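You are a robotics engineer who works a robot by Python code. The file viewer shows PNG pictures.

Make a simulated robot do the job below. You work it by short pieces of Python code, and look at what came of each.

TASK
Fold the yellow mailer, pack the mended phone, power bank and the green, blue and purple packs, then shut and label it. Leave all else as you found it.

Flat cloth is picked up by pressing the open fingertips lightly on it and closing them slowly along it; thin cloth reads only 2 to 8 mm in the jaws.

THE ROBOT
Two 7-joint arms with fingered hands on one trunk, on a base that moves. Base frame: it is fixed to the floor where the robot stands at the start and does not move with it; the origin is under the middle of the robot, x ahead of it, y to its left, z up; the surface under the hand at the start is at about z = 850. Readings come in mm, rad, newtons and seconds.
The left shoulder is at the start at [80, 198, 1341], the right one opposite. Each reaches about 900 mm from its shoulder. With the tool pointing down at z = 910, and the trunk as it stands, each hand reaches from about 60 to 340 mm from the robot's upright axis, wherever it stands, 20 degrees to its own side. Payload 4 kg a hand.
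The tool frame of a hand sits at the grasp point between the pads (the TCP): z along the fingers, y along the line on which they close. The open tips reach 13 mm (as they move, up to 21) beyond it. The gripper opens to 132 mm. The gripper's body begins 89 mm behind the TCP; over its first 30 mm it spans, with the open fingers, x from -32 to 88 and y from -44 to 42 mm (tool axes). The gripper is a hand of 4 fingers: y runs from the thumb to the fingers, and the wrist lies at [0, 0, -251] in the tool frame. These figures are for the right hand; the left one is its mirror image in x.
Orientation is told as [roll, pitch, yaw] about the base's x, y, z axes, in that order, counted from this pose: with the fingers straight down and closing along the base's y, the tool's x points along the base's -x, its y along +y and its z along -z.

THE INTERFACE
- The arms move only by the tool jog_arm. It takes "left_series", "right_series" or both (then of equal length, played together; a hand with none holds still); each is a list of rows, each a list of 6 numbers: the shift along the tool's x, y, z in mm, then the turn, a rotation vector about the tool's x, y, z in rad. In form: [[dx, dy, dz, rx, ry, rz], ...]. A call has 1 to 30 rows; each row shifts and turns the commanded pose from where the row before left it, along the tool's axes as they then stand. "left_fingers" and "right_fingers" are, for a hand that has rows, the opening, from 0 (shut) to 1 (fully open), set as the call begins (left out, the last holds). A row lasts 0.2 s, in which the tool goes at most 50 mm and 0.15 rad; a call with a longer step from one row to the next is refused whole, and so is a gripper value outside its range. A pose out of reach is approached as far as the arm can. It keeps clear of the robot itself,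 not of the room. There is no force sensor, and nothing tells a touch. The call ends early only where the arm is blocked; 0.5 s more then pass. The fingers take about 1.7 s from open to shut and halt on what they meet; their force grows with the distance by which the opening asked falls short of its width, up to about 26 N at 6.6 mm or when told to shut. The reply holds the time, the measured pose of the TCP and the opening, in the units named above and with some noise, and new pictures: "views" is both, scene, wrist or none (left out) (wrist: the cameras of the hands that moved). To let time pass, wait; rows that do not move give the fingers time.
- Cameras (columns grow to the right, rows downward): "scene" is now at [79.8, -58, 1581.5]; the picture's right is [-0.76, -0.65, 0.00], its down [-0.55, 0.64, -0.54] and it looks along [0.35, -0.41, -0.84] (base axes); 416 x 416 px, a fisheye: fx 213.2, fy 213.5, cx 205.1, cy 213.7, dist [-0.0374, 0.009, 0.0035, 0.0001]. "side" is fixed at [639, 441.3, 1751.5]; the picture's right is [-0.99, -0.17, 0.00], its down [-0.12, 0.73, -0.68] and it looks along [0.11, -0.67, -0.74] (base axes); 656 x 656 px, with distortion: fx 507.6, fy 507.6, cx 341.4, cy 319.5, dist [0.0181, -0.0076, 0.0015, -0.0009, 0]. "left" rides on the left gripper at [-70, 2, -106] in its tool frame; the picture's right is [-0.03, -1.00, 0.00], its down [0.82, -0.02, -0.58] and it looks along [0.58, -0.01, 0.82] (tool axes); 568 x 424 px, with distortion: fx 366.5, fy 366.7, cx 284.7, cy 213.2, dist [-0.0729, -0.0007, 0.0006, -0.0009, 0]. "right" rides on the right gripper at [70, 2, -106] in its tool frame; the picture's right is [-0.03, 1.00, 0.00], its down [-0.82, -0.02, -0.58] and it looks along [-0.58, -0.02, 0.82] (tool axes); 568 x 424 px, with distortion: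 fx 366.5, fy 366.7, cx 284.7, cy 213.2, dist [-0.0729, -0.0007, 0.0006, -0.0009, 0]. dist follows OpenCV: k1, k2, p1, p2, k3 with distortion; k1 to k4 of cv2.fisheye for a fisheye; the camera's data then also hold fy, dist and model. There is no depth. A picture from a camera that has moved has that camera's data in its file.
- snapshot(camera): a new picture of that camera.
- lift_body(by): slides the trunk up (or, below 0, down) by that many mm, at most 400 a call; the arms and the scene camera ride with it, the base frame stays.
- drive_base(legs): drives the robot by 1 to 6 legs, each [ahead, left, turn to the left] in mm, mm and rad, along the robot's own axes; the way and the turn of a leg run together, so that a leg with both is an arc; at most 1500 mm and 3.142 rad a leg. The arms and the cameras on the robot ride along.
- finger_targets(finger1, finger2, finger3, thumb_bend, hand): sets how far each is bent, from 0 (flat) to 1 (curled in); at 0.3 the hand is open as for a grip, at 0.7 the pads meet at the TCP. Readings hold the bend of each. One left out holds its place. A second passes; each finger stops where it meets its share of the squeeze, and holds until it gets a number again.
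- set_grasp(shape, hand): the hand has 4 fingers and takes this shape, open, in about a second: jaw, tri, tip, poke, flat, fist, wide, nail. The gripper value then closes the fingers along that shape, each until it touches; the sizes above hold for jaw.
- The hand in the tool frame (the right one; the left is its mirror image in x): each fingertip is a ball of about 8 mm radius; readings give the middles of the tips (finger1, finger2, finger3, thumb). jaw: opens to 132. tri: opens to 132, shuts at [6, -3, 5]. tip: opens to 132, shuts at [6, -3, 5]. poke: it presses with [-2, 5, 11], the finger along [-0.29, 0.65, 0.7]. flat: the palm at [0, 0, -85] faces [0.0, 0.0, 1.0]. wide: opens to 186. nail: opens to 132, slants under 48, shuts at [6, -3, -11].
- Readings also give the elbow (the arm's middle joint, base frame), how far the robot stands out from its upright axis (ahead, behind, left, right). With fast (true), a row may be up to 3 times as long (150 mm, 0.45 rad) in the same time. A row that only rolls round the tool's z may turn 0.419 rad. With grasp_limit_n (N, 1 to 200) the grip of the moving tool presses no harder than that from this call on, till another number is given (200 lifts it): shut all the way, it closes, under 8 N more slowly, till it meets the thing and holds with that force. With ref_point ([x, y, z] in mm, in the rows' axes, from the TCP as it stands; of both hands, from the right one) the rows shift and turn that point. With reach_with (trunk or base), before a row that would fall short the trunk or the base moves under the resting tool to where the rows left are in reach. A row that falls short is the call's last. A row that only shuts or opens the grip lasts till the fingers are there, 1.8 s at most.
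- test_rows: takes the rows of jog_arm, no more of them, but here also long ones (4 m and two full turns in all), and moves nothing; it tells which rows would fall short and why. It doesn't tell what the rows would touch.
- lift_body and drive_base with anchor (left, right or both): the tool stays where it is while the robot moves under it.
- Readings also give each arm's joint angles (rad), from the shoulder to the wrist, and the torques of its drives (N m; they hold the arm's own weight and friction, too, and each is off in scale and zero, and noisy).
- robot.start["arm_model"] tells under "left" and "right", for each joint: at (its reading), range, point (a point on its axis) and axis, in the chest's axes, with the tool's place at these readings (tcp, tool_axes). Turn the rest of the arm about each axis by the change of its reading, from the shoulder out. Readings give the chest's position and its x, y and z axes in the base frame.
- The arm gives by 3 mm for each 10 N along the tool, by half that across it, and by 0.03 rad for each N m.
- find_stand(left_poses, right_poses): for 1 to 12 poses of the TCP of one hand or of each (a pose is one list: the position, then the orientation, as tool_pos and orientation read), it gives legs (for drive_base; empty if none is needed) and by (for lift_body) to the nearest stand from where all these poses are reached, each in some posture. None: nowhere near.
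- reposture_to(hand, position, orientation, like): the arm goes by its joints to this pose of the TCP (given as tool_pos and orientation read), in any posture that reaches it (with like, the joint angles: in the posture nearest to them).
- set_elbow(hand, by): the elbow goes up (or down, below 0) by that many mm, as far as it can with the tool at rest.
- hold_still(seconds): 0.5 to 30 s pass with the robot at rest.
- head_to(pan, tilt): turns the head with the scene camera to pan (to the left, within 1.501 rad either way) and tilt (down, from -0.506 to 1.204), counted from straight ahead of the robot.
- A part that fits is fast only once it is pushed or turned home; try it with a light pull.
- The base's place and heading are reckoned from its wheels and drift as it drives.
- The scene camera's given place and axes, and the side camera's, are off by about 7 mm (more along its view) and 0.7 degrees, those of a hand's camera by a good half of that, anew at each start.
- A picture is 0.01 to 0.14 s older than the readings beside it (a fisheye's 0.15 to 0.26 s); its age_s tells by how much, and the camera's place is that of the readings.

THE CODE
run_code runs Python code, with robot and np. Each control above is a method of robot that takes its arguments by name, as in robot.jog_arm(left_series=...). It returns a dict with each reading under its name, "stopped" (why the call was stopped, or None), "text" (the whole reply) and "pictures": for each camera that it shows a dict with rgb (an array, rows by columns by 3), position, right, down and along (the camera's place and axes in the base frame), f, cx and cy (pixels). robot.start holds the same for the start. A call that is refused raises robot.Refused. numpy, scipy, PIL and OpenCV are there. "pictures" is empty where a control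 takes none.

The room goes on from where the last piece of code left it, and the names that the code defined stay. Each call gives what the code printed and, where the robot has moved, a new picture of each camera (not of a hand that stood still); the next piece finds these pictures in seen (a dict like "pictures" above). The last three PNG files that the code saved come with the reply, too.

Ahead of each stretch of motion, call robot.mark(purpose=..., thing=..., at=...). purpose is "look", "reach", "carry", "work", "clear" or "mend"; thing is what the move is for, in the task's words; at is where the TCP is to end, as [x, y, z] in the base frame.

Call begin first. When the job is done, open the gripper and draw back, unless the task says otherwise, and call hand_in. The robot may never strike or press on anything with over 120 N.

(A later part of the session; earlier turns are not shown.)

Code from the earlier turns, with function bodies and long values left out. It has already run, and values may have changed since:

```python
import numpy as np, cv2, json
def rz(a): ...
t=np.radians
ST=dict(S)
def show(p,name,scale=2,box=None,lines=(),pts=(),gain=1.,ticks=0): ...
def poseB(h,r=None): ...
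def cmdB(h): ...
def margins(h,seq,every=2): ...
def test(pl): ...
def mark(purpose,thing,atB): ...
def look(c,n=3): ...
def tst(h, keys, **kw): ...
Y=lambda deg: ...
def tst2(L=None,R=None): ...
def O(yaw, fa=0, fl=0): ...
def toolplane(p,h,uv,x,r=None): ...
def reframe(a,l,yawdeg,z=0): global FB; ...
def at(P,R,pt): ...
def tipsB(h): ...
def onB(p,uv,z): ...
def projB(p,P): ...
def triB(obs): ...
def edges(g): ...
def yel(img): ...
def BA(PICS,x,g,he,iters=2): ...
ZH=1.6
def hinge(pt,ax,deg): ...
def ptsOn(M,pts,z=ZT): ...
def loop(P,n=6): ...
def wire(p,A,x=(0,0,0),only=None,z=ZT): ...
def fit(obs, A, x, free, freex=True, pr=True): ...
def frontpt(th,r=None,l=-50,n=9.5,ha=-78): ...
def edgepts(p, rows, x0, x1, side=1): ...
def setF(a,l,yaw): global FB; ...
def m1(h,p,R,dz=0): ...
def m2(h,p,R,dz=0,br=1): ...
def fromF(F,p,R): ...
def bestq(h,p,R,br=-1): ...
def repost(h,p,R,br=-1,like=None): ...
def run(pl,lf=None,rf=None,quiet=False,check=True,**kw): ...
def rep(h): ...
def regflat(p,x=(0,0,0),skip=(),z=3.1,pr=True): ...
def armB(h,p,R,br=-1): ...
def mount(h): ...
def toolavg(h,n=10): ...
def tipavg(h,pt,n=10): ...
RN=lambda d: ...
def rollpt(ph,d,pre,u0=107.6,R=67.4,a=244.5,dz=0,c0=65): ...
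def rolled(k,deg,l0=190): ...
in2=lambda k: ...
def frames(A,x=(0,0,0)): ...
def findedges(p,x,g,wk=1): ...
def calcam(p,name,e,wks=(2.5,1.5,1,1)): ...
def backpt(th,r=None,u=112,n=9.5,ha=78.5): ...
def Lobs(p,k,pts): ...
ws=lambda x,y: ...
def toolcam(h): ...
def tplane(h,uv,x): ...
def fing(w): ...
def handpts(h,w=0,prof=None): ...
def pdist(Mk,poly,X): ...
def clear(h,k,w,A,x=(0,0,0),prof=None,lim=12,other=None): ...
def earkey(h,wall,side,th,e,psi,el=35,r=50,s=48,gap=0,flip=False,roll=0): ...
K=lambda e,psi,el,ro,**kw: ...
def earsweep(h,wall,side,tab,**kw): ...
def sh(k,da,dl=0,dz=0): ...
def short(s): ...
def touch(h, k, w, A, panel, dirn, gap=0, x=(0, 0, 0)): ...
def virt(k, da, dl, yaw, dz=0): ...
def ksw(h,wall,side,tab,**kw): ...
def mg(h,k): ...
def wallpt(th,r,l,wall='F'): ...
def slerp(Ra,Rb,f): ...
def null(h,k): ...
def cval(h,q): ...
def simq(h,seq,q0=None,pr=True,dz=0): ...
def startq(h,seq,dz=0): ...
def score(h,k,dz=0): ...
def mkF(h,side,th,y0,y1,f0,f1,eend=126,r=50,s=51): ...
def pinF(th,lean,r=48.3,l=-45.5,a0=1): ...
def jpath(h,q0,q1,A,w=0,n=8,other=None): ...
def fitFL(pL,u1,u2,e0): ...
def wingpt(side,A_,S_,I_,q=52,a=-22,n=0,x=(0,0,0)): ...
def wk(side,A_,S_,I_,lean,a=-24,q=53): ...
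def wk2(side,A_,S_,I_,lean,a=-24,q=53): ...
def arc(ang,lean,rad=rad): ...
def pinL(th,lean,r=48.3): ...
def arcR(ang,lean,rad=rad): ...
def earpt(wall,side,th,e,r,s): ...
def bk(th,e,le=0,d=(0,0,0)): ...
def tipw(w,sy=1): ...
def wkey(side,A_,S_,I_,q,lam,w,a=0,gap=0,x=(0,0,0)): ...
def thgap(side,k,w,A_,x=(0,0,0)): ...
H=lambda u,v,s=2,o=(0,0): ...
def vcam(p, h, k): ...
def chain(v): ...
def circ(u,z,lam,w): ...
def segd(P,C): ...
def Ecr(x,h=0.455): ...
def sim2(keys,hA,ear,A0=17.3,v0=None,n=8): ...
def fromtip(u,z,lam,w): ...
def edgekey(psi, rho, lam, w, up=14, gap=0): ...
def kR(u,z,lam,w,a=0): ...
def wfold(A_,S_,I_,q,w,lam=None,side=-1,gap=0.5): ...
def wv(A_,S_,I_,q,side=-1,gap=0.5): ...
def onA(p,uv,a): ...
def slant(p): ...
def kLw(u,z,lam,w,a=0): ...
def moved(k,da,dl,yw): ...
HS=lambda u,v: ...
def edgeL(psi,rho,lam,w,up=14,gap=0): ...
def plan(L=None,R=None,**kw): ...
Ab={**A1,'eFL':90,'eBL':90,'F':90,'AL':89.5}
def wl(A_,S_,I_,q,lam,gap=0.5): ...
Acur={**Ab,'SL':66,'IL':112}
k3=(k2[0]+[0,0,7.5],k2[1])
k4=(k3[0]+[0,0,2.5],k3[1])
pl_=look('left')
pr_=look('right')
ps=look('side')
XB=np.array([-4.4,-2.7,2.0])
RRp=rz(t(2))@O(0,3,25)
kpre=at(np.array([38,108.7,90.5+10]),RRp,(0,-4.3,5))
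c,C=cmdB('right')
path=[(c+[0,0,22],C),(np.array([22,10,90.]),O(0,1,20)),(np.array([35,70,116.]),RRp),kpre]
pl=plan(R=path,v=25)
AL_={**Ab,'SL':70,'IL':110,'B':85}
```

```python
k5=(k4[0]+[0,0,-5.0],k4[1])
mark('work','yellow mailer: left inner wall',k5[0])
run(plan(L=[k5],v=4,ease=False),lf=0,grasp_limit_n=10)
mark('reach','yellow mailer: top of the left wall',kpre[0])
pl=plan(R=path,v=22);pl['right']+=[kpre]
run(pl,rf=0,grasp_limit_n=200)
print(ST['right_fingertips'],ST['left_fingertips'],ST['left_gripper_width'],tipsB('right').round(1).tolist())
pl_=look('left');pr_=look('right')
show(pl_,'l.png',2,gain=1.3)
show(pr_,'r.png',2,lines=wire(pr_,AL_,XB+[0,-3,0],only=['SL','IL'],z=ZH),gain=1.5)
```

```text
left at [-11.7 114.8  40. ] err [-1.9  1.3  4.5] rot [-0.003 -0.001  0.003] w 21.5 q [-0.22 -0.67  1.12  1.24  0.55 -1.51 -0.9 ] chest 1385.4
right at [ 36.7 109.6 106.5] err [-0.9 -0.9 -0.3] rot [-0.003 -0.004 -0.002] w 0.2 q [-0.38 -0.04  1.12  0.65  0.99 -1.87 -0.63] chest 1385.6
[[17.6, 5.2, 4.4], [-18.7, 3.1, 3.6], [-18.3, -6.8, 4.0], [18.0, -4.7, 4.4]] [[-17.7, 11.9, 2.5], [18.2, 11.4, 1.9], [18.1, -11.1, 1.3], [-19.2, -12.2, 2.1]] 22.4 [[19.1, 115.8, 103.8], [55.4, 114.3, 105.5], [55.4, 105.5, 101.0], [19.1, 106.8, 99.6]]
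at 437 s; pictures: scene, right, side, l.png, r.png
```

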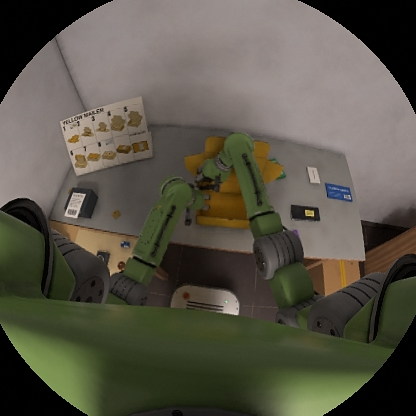

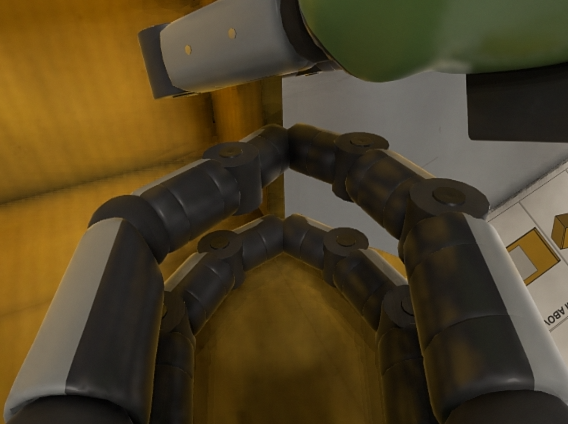

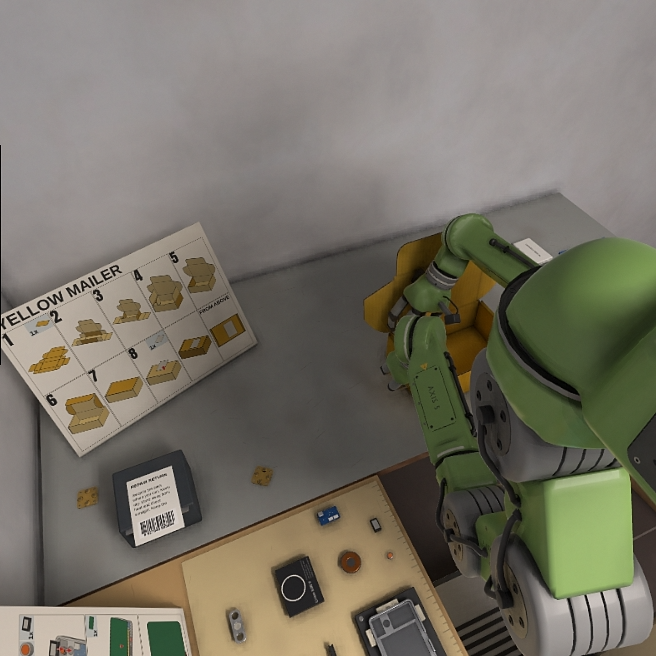

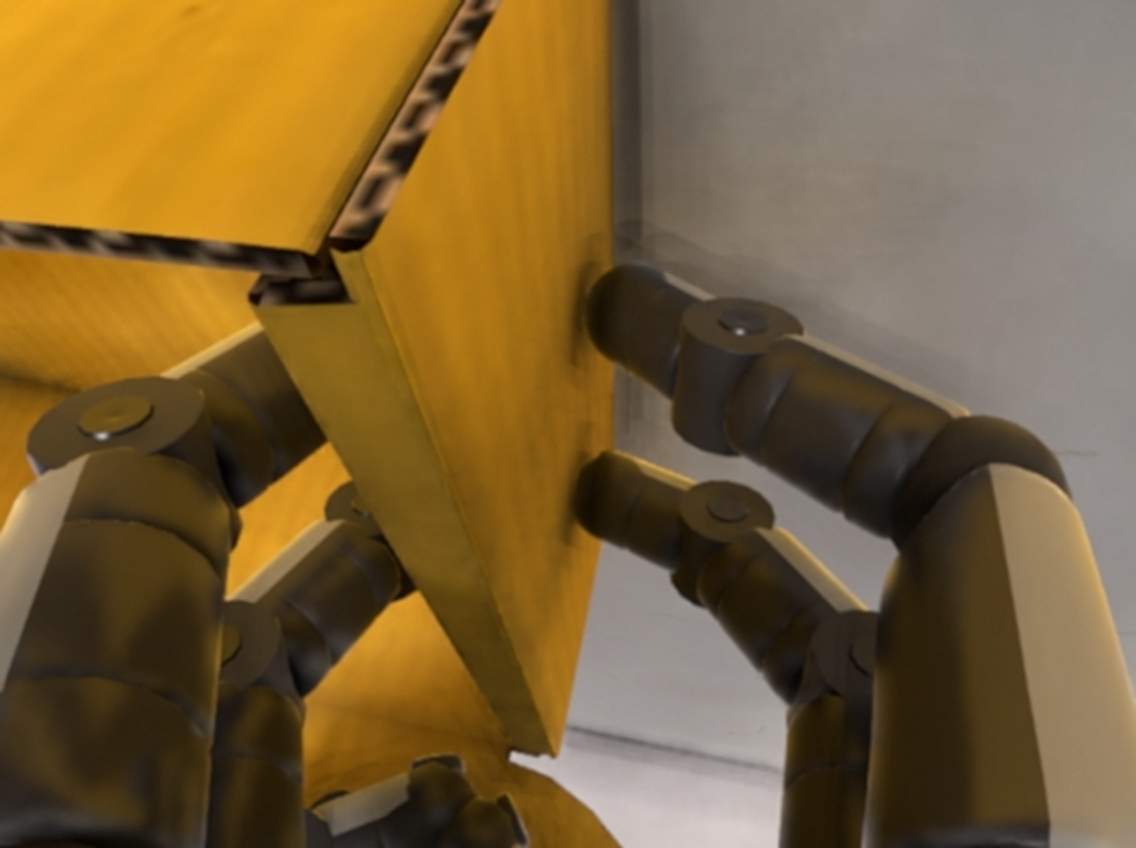

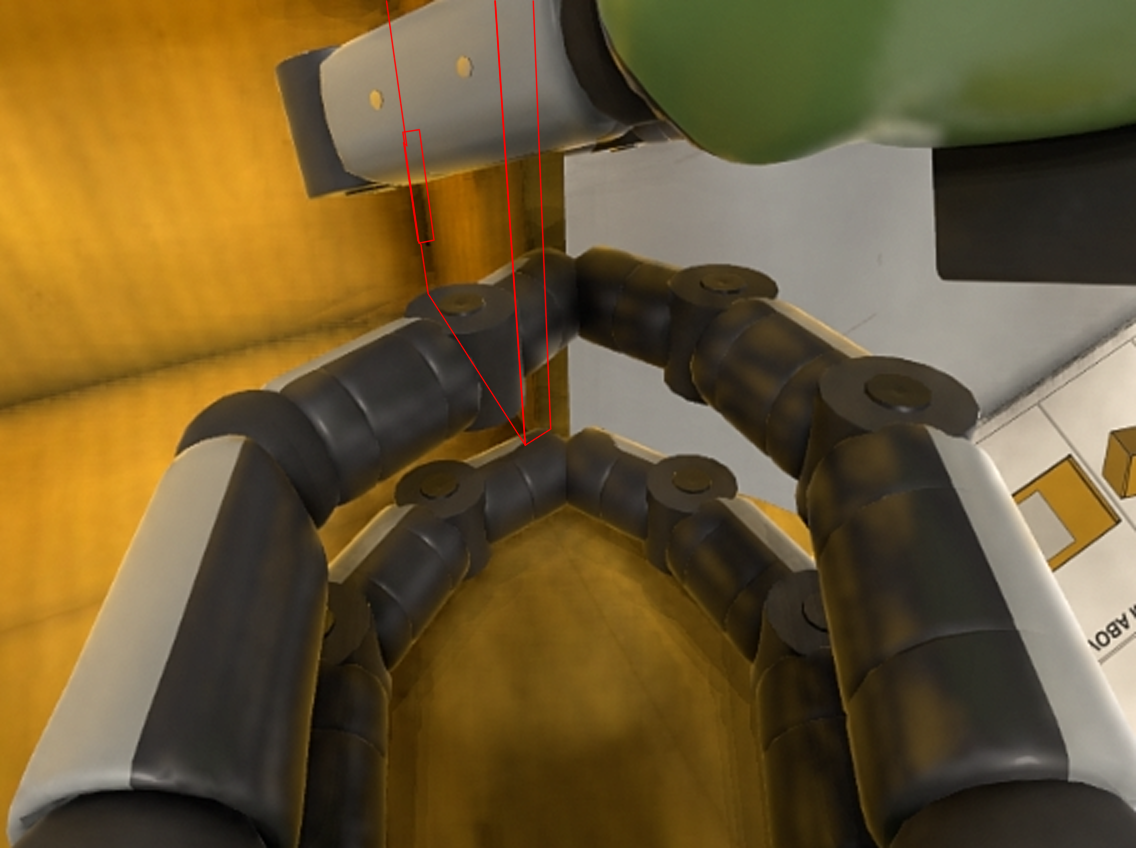

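```python
show(pr_,'r.png',8,box=(220,60,320,140),gain=2.2,ticks=10)
for uv in [(528,180),(530,240),(565,180),(567,400)]: print(uv,onB(pr_,H(*uv),82.3).round(1),onB(pr_,H(*uv),80.4).round(1))
for uv in [(250,297),(255,306),(355,303)]: print(uv,onA(pl_,H(*uv),-82).round(1))
for uv in [(510,750),(548,755)]: print('far',uv,onA(pl_,H(*uv),66).round(1))
T=tipsB('right');show(pl_,'l.png',3,box=(100,250,400,424),pts=list(projB(pl_,T)),gain=1.5)
```

```text
(528, 180) [[  5.1 111.3  82.3]] [[  5.8 112.   80.4]]
(530, 240) [[ 16.5 111.5  82.3]] [[ 17.3 112.2  80.4]]
(565, 180) [[  6.  118.5  82.3]] [[  6.7 119.4  80.4]]
(567, 400) [[ 55.4 119.6  82.3]] [[ 56.9 120.5  80.4]]
(250, 297) [-82.  109.2  82.3]
(255, 306) [-82.  109.8  82.9]
(355, 303) [-82.  115.6  81.6]
far (510, 750) [ 66.  111.2  81.8]
far (548, 755) [ 66.  120.   81.1]
at 437 s; pictures: r.png, l.png
```

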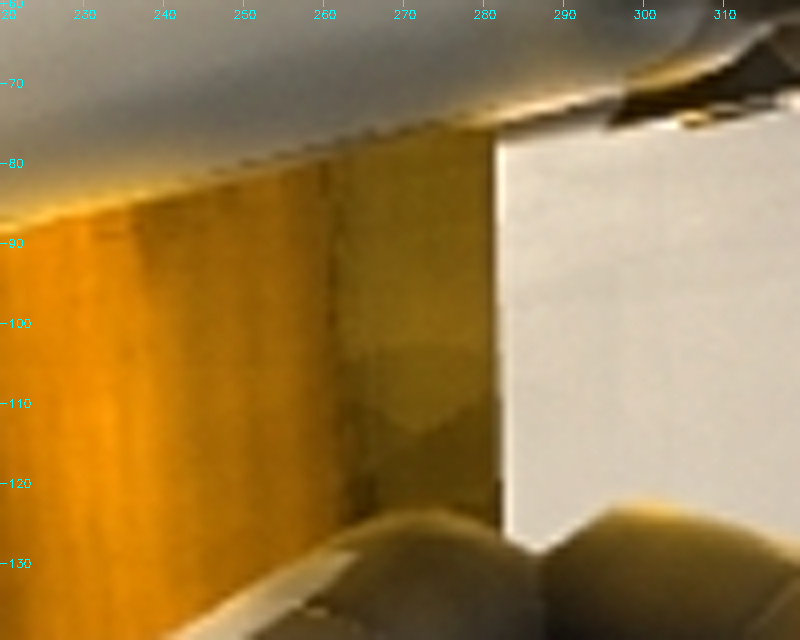

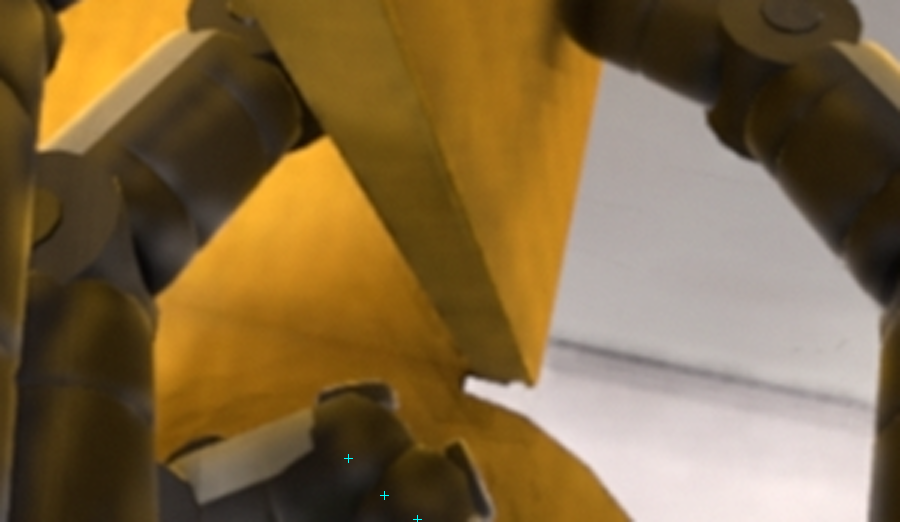

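```python
kc1=(kpre[0]+[0,5,-7],RRp);kc2=(kpre[0]+[0,5.3,-10],RRp);kc3=(kpre[0]+[0,8,-24],RRp)
mark('work','yellow mailer: top of the left wall',kc3[0])
pl=plan(R=[kc1,kc2,kc3],v=5);pl['right']+=[kc3]
run(pl)
rep('left')
print(ST['right_fingertips'],ST['left_fingertips'],ST['left_gripper_width'],tipsB('right').round(1).tolist())
pl_=look('left');pr_=look('right')
show(pl_,'l.png',2,gain=1.3)
show(pl_,'l2.png',8,box=(110,100,210,180),gain=1.5,ticks=10)
show(pr_,'r.png',2,gain=1.5)
```

```text
right at [ 36.7 117.3  93.7] err [-1.  -1.2 10.9] rot [ 0.004 -0.007 -0.   ] w 0.2 q [-0.39 -0.    1.07  0.63  0.96 -1.81 -0.66] chest 1385.3
left at [-12.1 116.7  39.5] err [-2.2  3.2  4. ] rot [-0.001 -0.003  0.004] w 18.5 q [-0.21 -0.67  1.12  1.24  0.55 -1.51 -0.9 ] chest 1385.3
[[18.4, 7.3, 6.2], [-18.7, 3.1, 3.6], [-18.5, -5.4, 3.8], [18.8, -1.9, 2.7]] [[-18.1, 11.0, 2.4], [18.5, 10.1, 2.4], [18.3, -10.8, 2.3], [-18.8, -11.6, 2.6]] 18.5 [[18.2, 126.1, 90.2], [55.4, 122.0, 92.8], [55.6, 114.4, 89.0], [18.1, 116.2, 89.4]]
at 439 s; pictures: scene, right, left, side, l.png, l2.png, r.png
```

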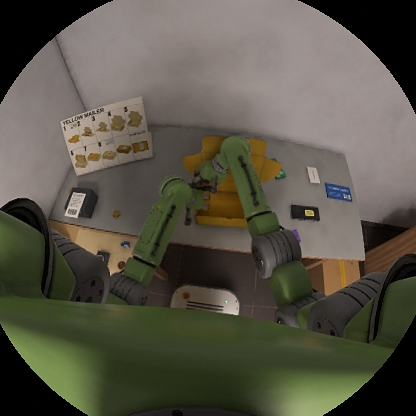

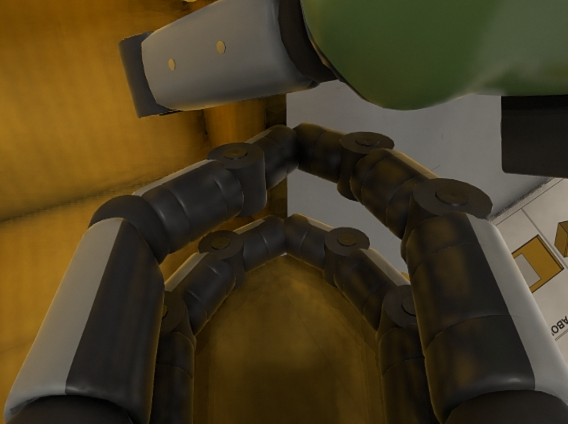

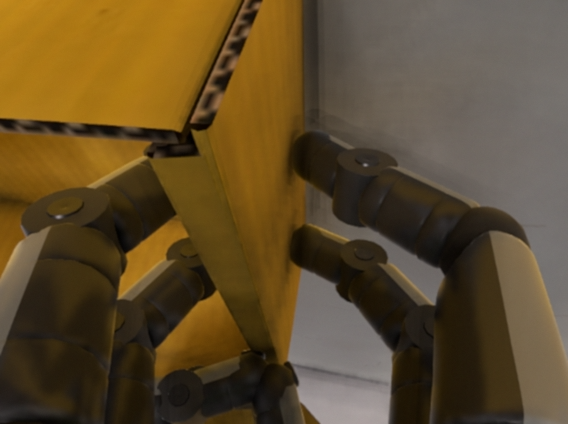

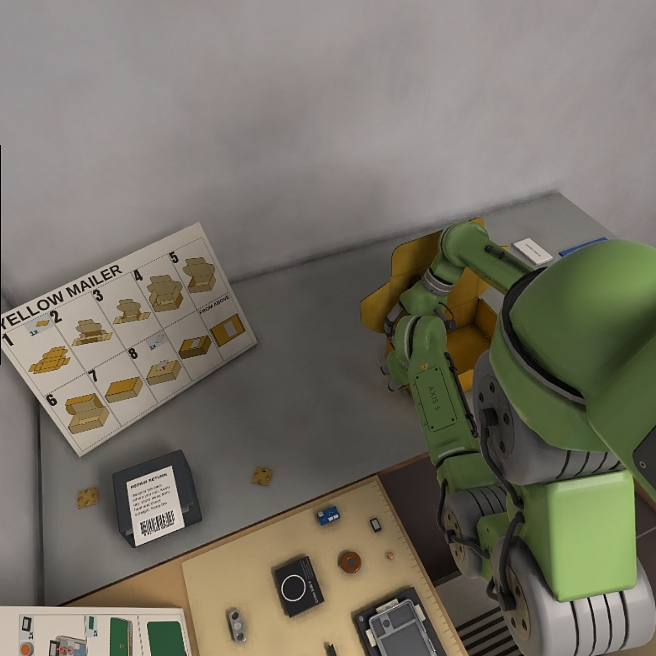

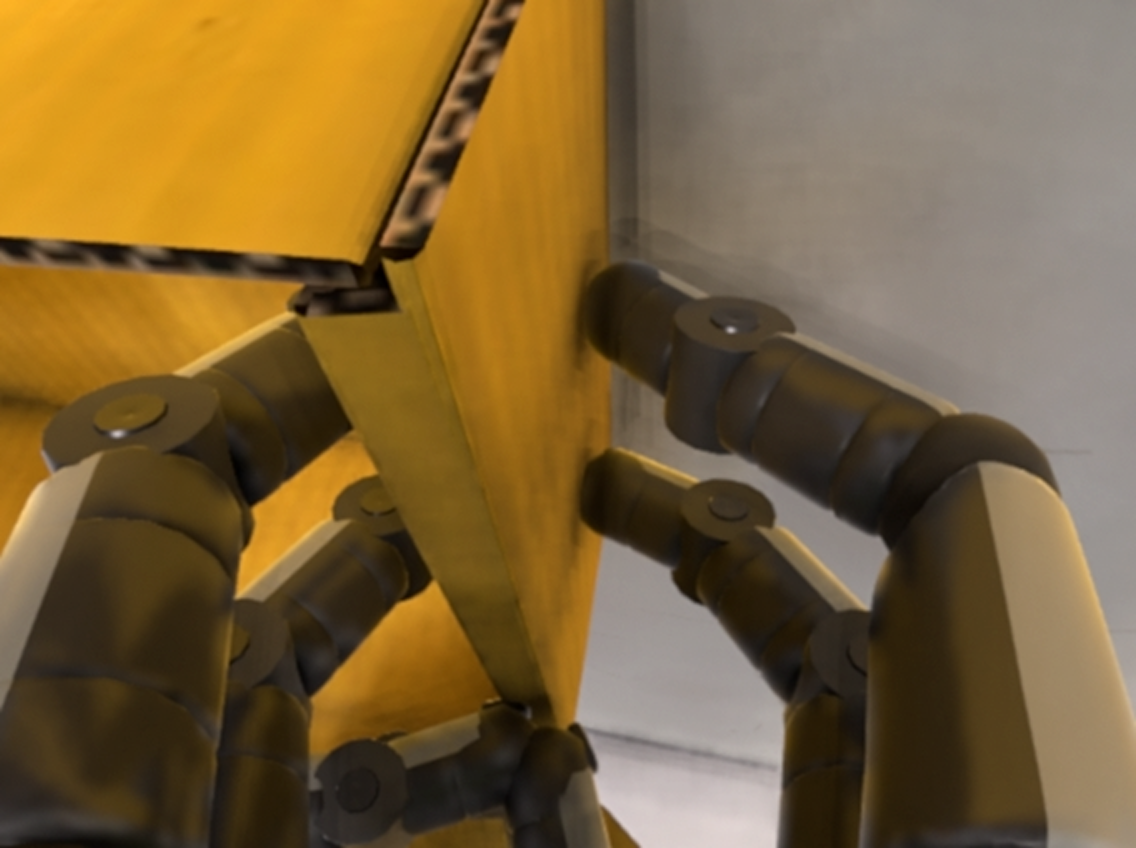

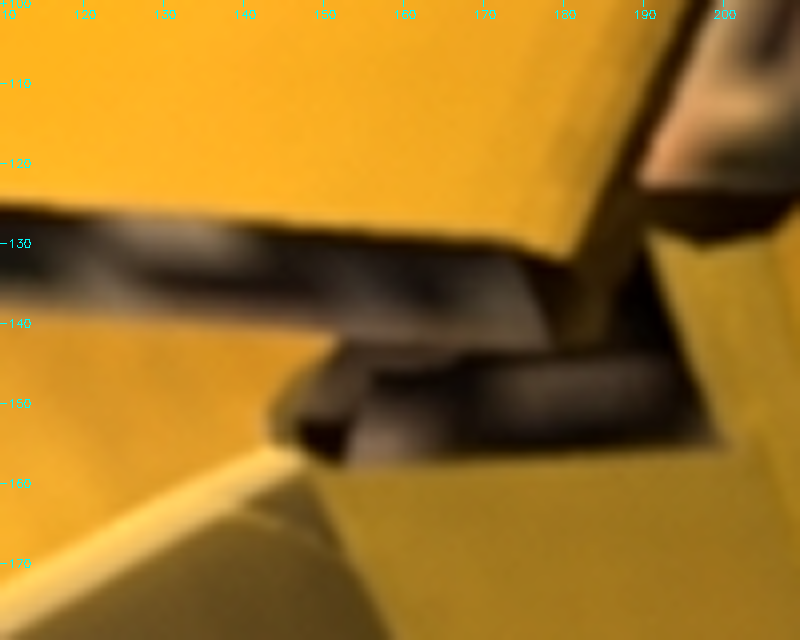

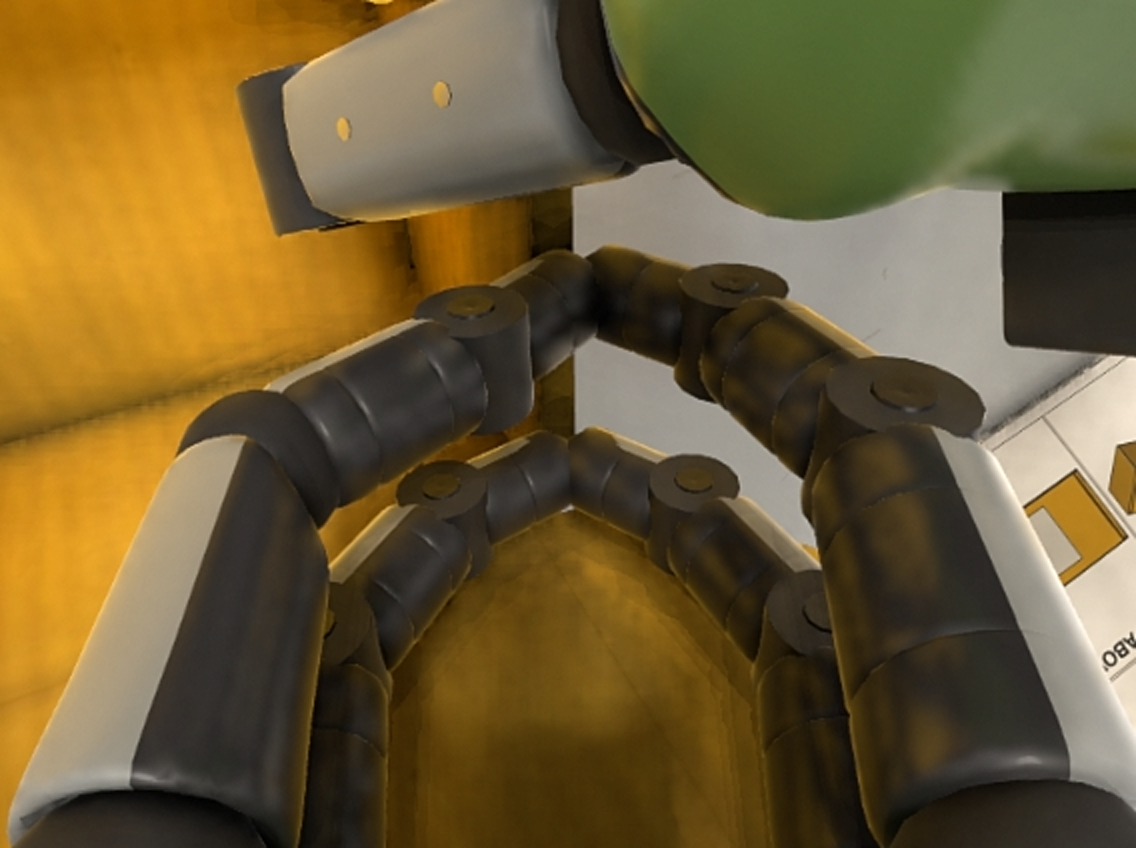

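```python
for uv in [(143,152),(152.5,158),(200,156),(190,128.5),(207,129)]: print(uv,onA(pl_,uv,-82).round(1))
for uv in [(608,10),(608,240),(610,440)]: print('base edge',onB(pl_,H(*uv),0.5).round(1))
for uv in [(532,200),(572,200),(574,400)]: print(uv,onB(pr_,H(*uv),81).round(1))
for uv in [(412,265),(406,220)]: print('slot',onB(pr_,H(*uv),3).round(1))
ps=look('side');show(ps,'s.png',5,box=(340,200,520,420),lines=wire(ps,{**Acur,'B':85},[-4.4,-1,1],only=['B','Lid','T','dL','dR','F','AR'],z=ZH),gain=1.3)
pc=look('scene');show(pc,'c.png',7,box=(170,120,310,250),lines=wire(pc,{**Acur,'B':85},[-4.4,-1,1],only=['F','AR','T'],z=ZH),gain=1.3)
show(pr_,'r.png',8,box=(180,80,300,160),gain=2.2,ticks=10)
```

```text
(143, 152) [-82.  111.7  80.2]
(152.5, 158) [-82.  113.2  80.9]
(200, 156) [-82.  118.8  79.6]
(190, 128.5) [-82.  116.   75.3]
(207, 129) [-82.  118.2  75.1]
base edge [[-61.1 117.9   0.5]]
base edge [[-17.1 118.8   0.5]]
base edge [[ 53.7 120.9   0.5]]
(532, 200) [[  3.  115.3  81. ]]
(572, 200) [[  4.  122.5  81. ]]
(574, 400) [[ 45.6 123.9  81. ]]
slot [[ 47.4 112.1   3. ]]
slot [[ 34.4 111.9   3. ]]
at 439 s; pictures: s.png, c.png, r.png
```

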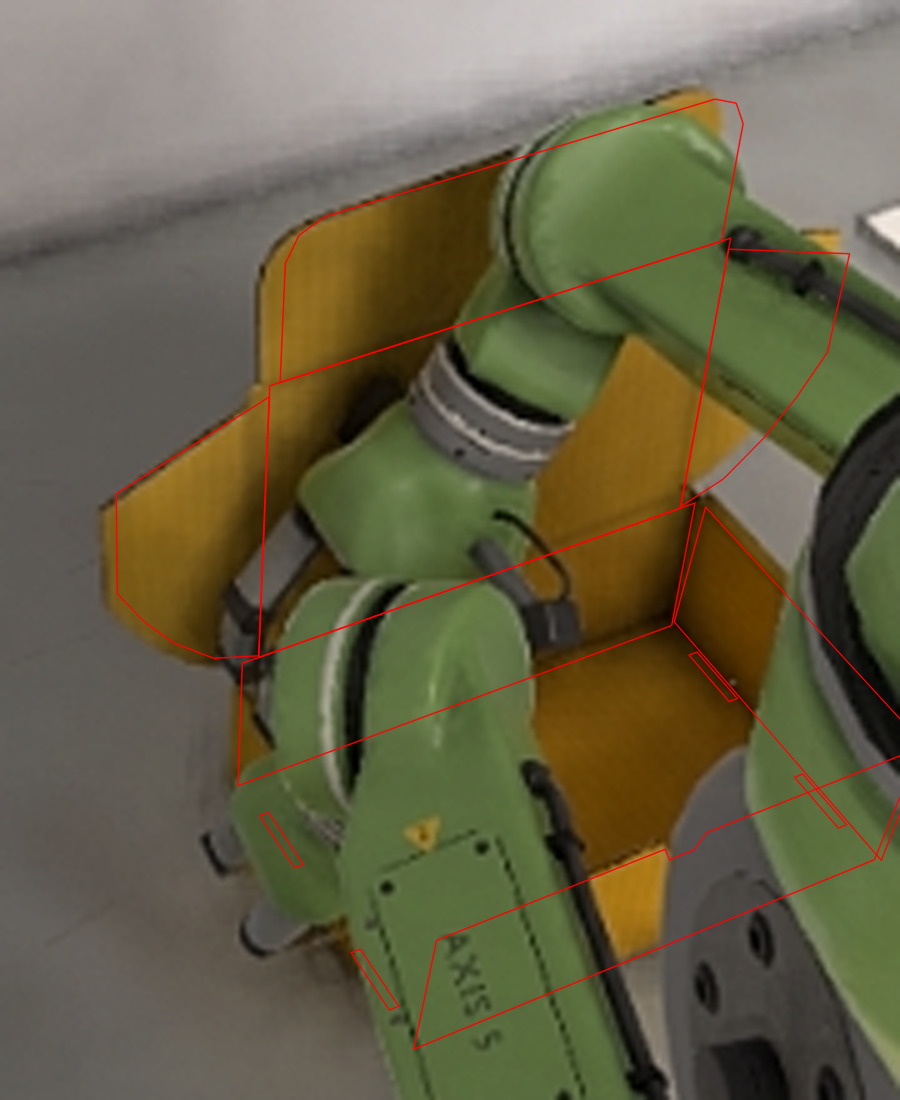

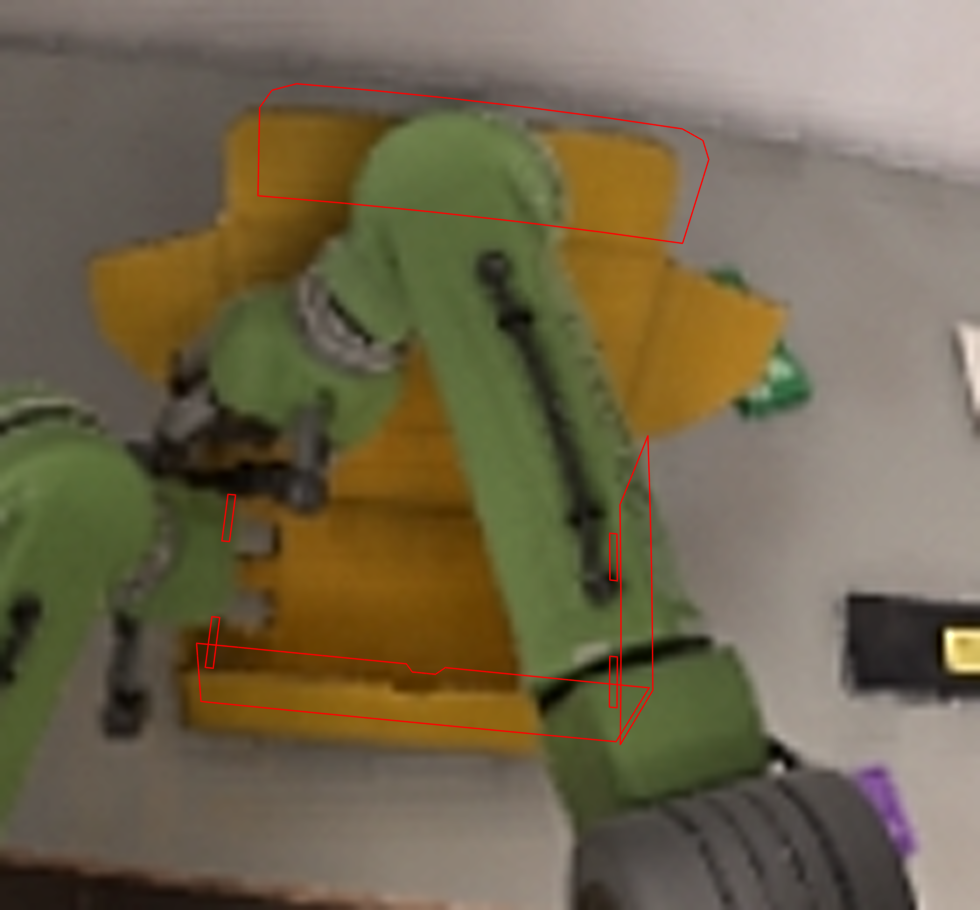

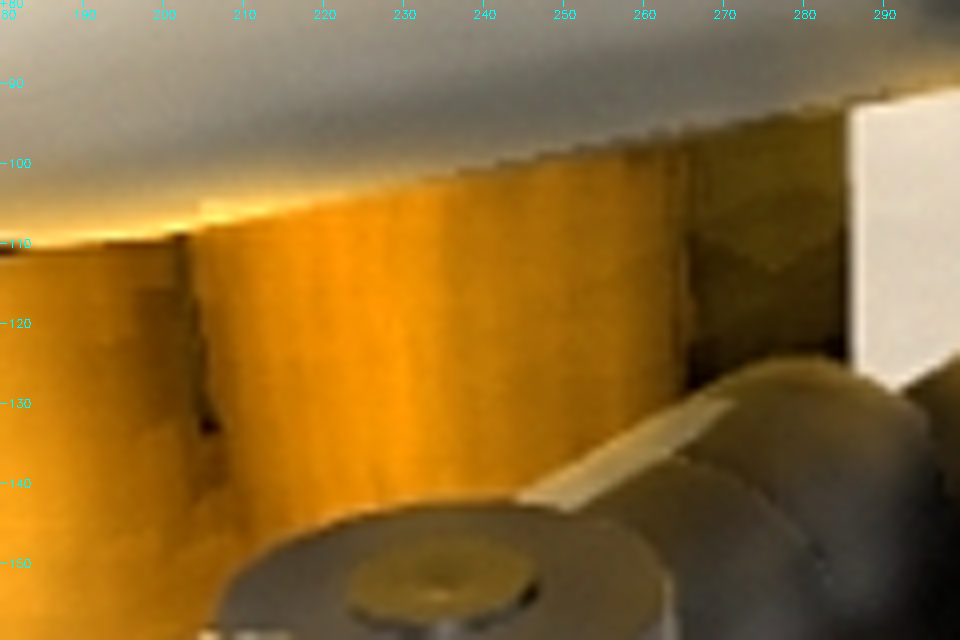

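```python
kc4=(kc3[0]+[0,-4.0,-4.5],RRp)
mark('work','yellow mailer: top of the left wall',kc4[0])
pl=plan(R=[kc4],v=3,ease=False);pl['right']+=[kc4]
run(pl)
rep('left')
print(ST['right_fingertips'],ST['left_fingertips'],ST['left_gripper_width'],tipsB('right').round(1).tolist())
pl_=look('left');pr_=look('right');ps=look('side')
show(pl_,'l2.png',8,box=(110,100,210,180),gain=1.5,ticks=10)
show(pr_,'r.png',8,box=(180,80,300,160),gain=2.2,ticks=10)
show(ps,'s.png',5,box=(340,200,520,420),lines=wire(ps,{**Acur,'B':85},[-4.4,-1,1],only=['B','Lid','T','dL','dR','F','AR'],z=ZH),gain=1.3)
```

```text
right at [ 37.1 112.2  92.5] err [-0.6 -2.3 14.2] rot [ 0.009 -0.009  0.001] w 0.2 q [-0.38 -0.01  1.07  0.64  0.97 -1.81 -0.68] chest 1386.6
left at [-12.  113.7  39.9] err [-2.2  0.2  4.4] rot [-0.001 -0.003  0.002] w 17.6 q [-0.22 -0.67  1.12  1.24  0.55 -1.51 -0.9 ] chest 1386.6
[[17.3, 8.1, 5.6], [-17.7, 4.0, 5.0], [-17.7, -4.8, 2.6], [18.6, 0.5, 2.5]] [[-17.8, 10.9, 2.9], [18.5, 12.0, 3.2], [18.3, -10.8, 2.3], [-18.8, -11.6, 2.6]] 17.6 [[19.6, 121.5, 89.9], [54.7, 118.4, 90.7], [55.1, 109.4, 89.1], [18.6, 113.3, 89.4]]
at 440 s; pictures: scene, right, side, l2.png, r.png, s.png
```

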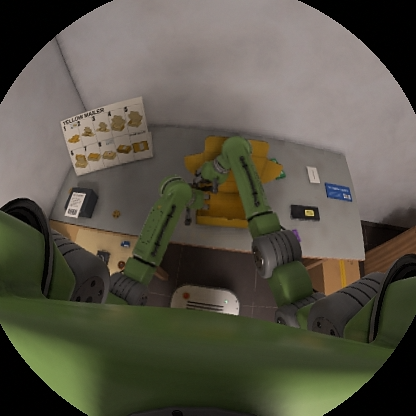

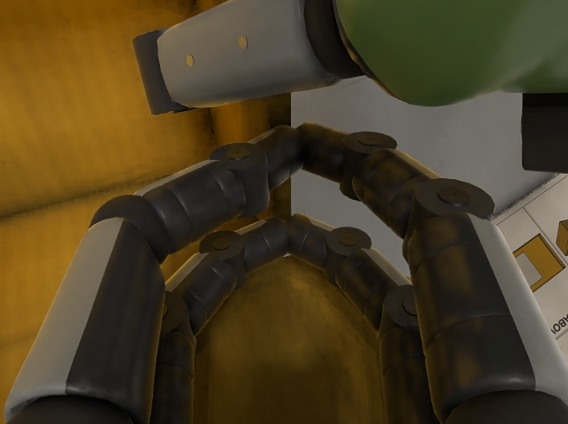

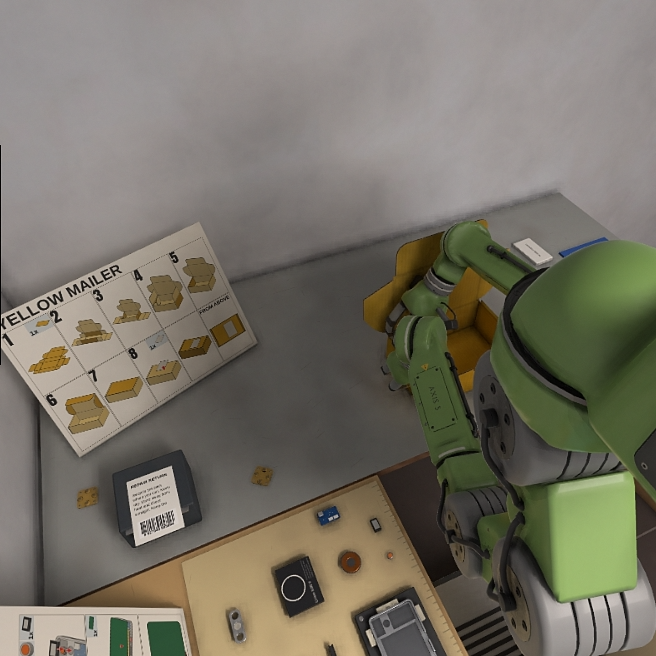

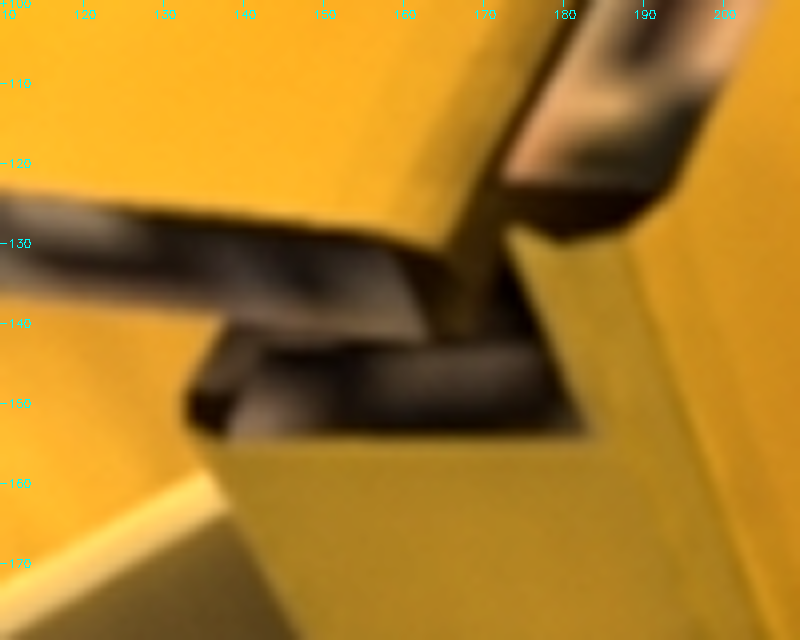

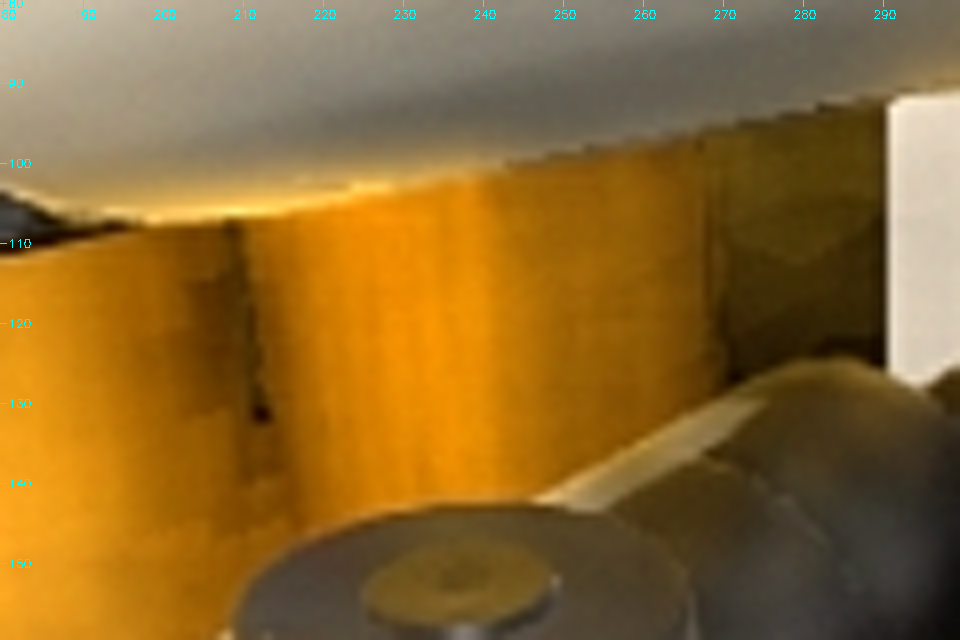

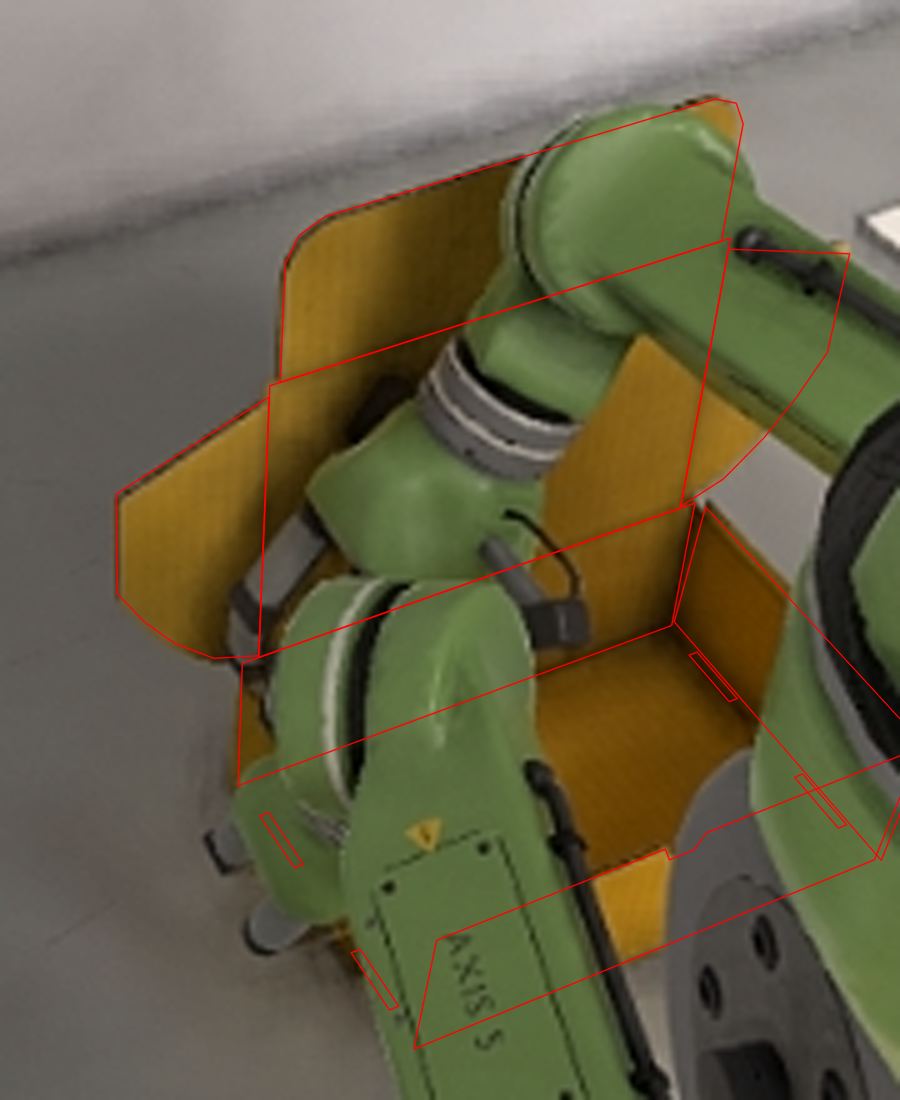

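```python
c,C=cmdB('left');k6=(c+[0,-0.5,4],C)
mark('clear','yellow mailer: left wall',k6[0])
run(plan(L=[k6],v=4,ease=False),lf=40/132,grasp_limit_n=200)
kup=(kc4[0]+[-2,-6,42],RRp)
mark('clear','yellow mailer: top of the left wall',kup[0])
run(plan(R=[(kc4[0]+[0,-2,16],RRp),kup],v=12))
pl_=look('left');pr_=look('right');ps=look('side')
show(pl_,'l.png',2,gain=1.3)
show(pl_,'l2.png',8,box=(110,100,210,180),gain=1.5,ticks=10)
show(pr_,'r.png',2,gain=1.6)
```

```text
left at [-10.9 114.7  41.5] err [-1.1  1.8  2. ] rot [-0.003 -0.001  0.001] w 39.7 q [-0.22 -0.67  1.12  1.24  0.55 -1.52 -0.9 ] chest 1386.6
right at [ 34.9 107.1 122. ] err [-0.8 -1.4  1.7] rot [-0.004 -0.006 -0.003] w 0.2 q [-0.37 -0.06  1.17  0.65  1.01 -1.91 -0.6 ] chest 1385.2
at 443 s; pictures: scene, right, left, side, l.png, l2.png, r.png
```

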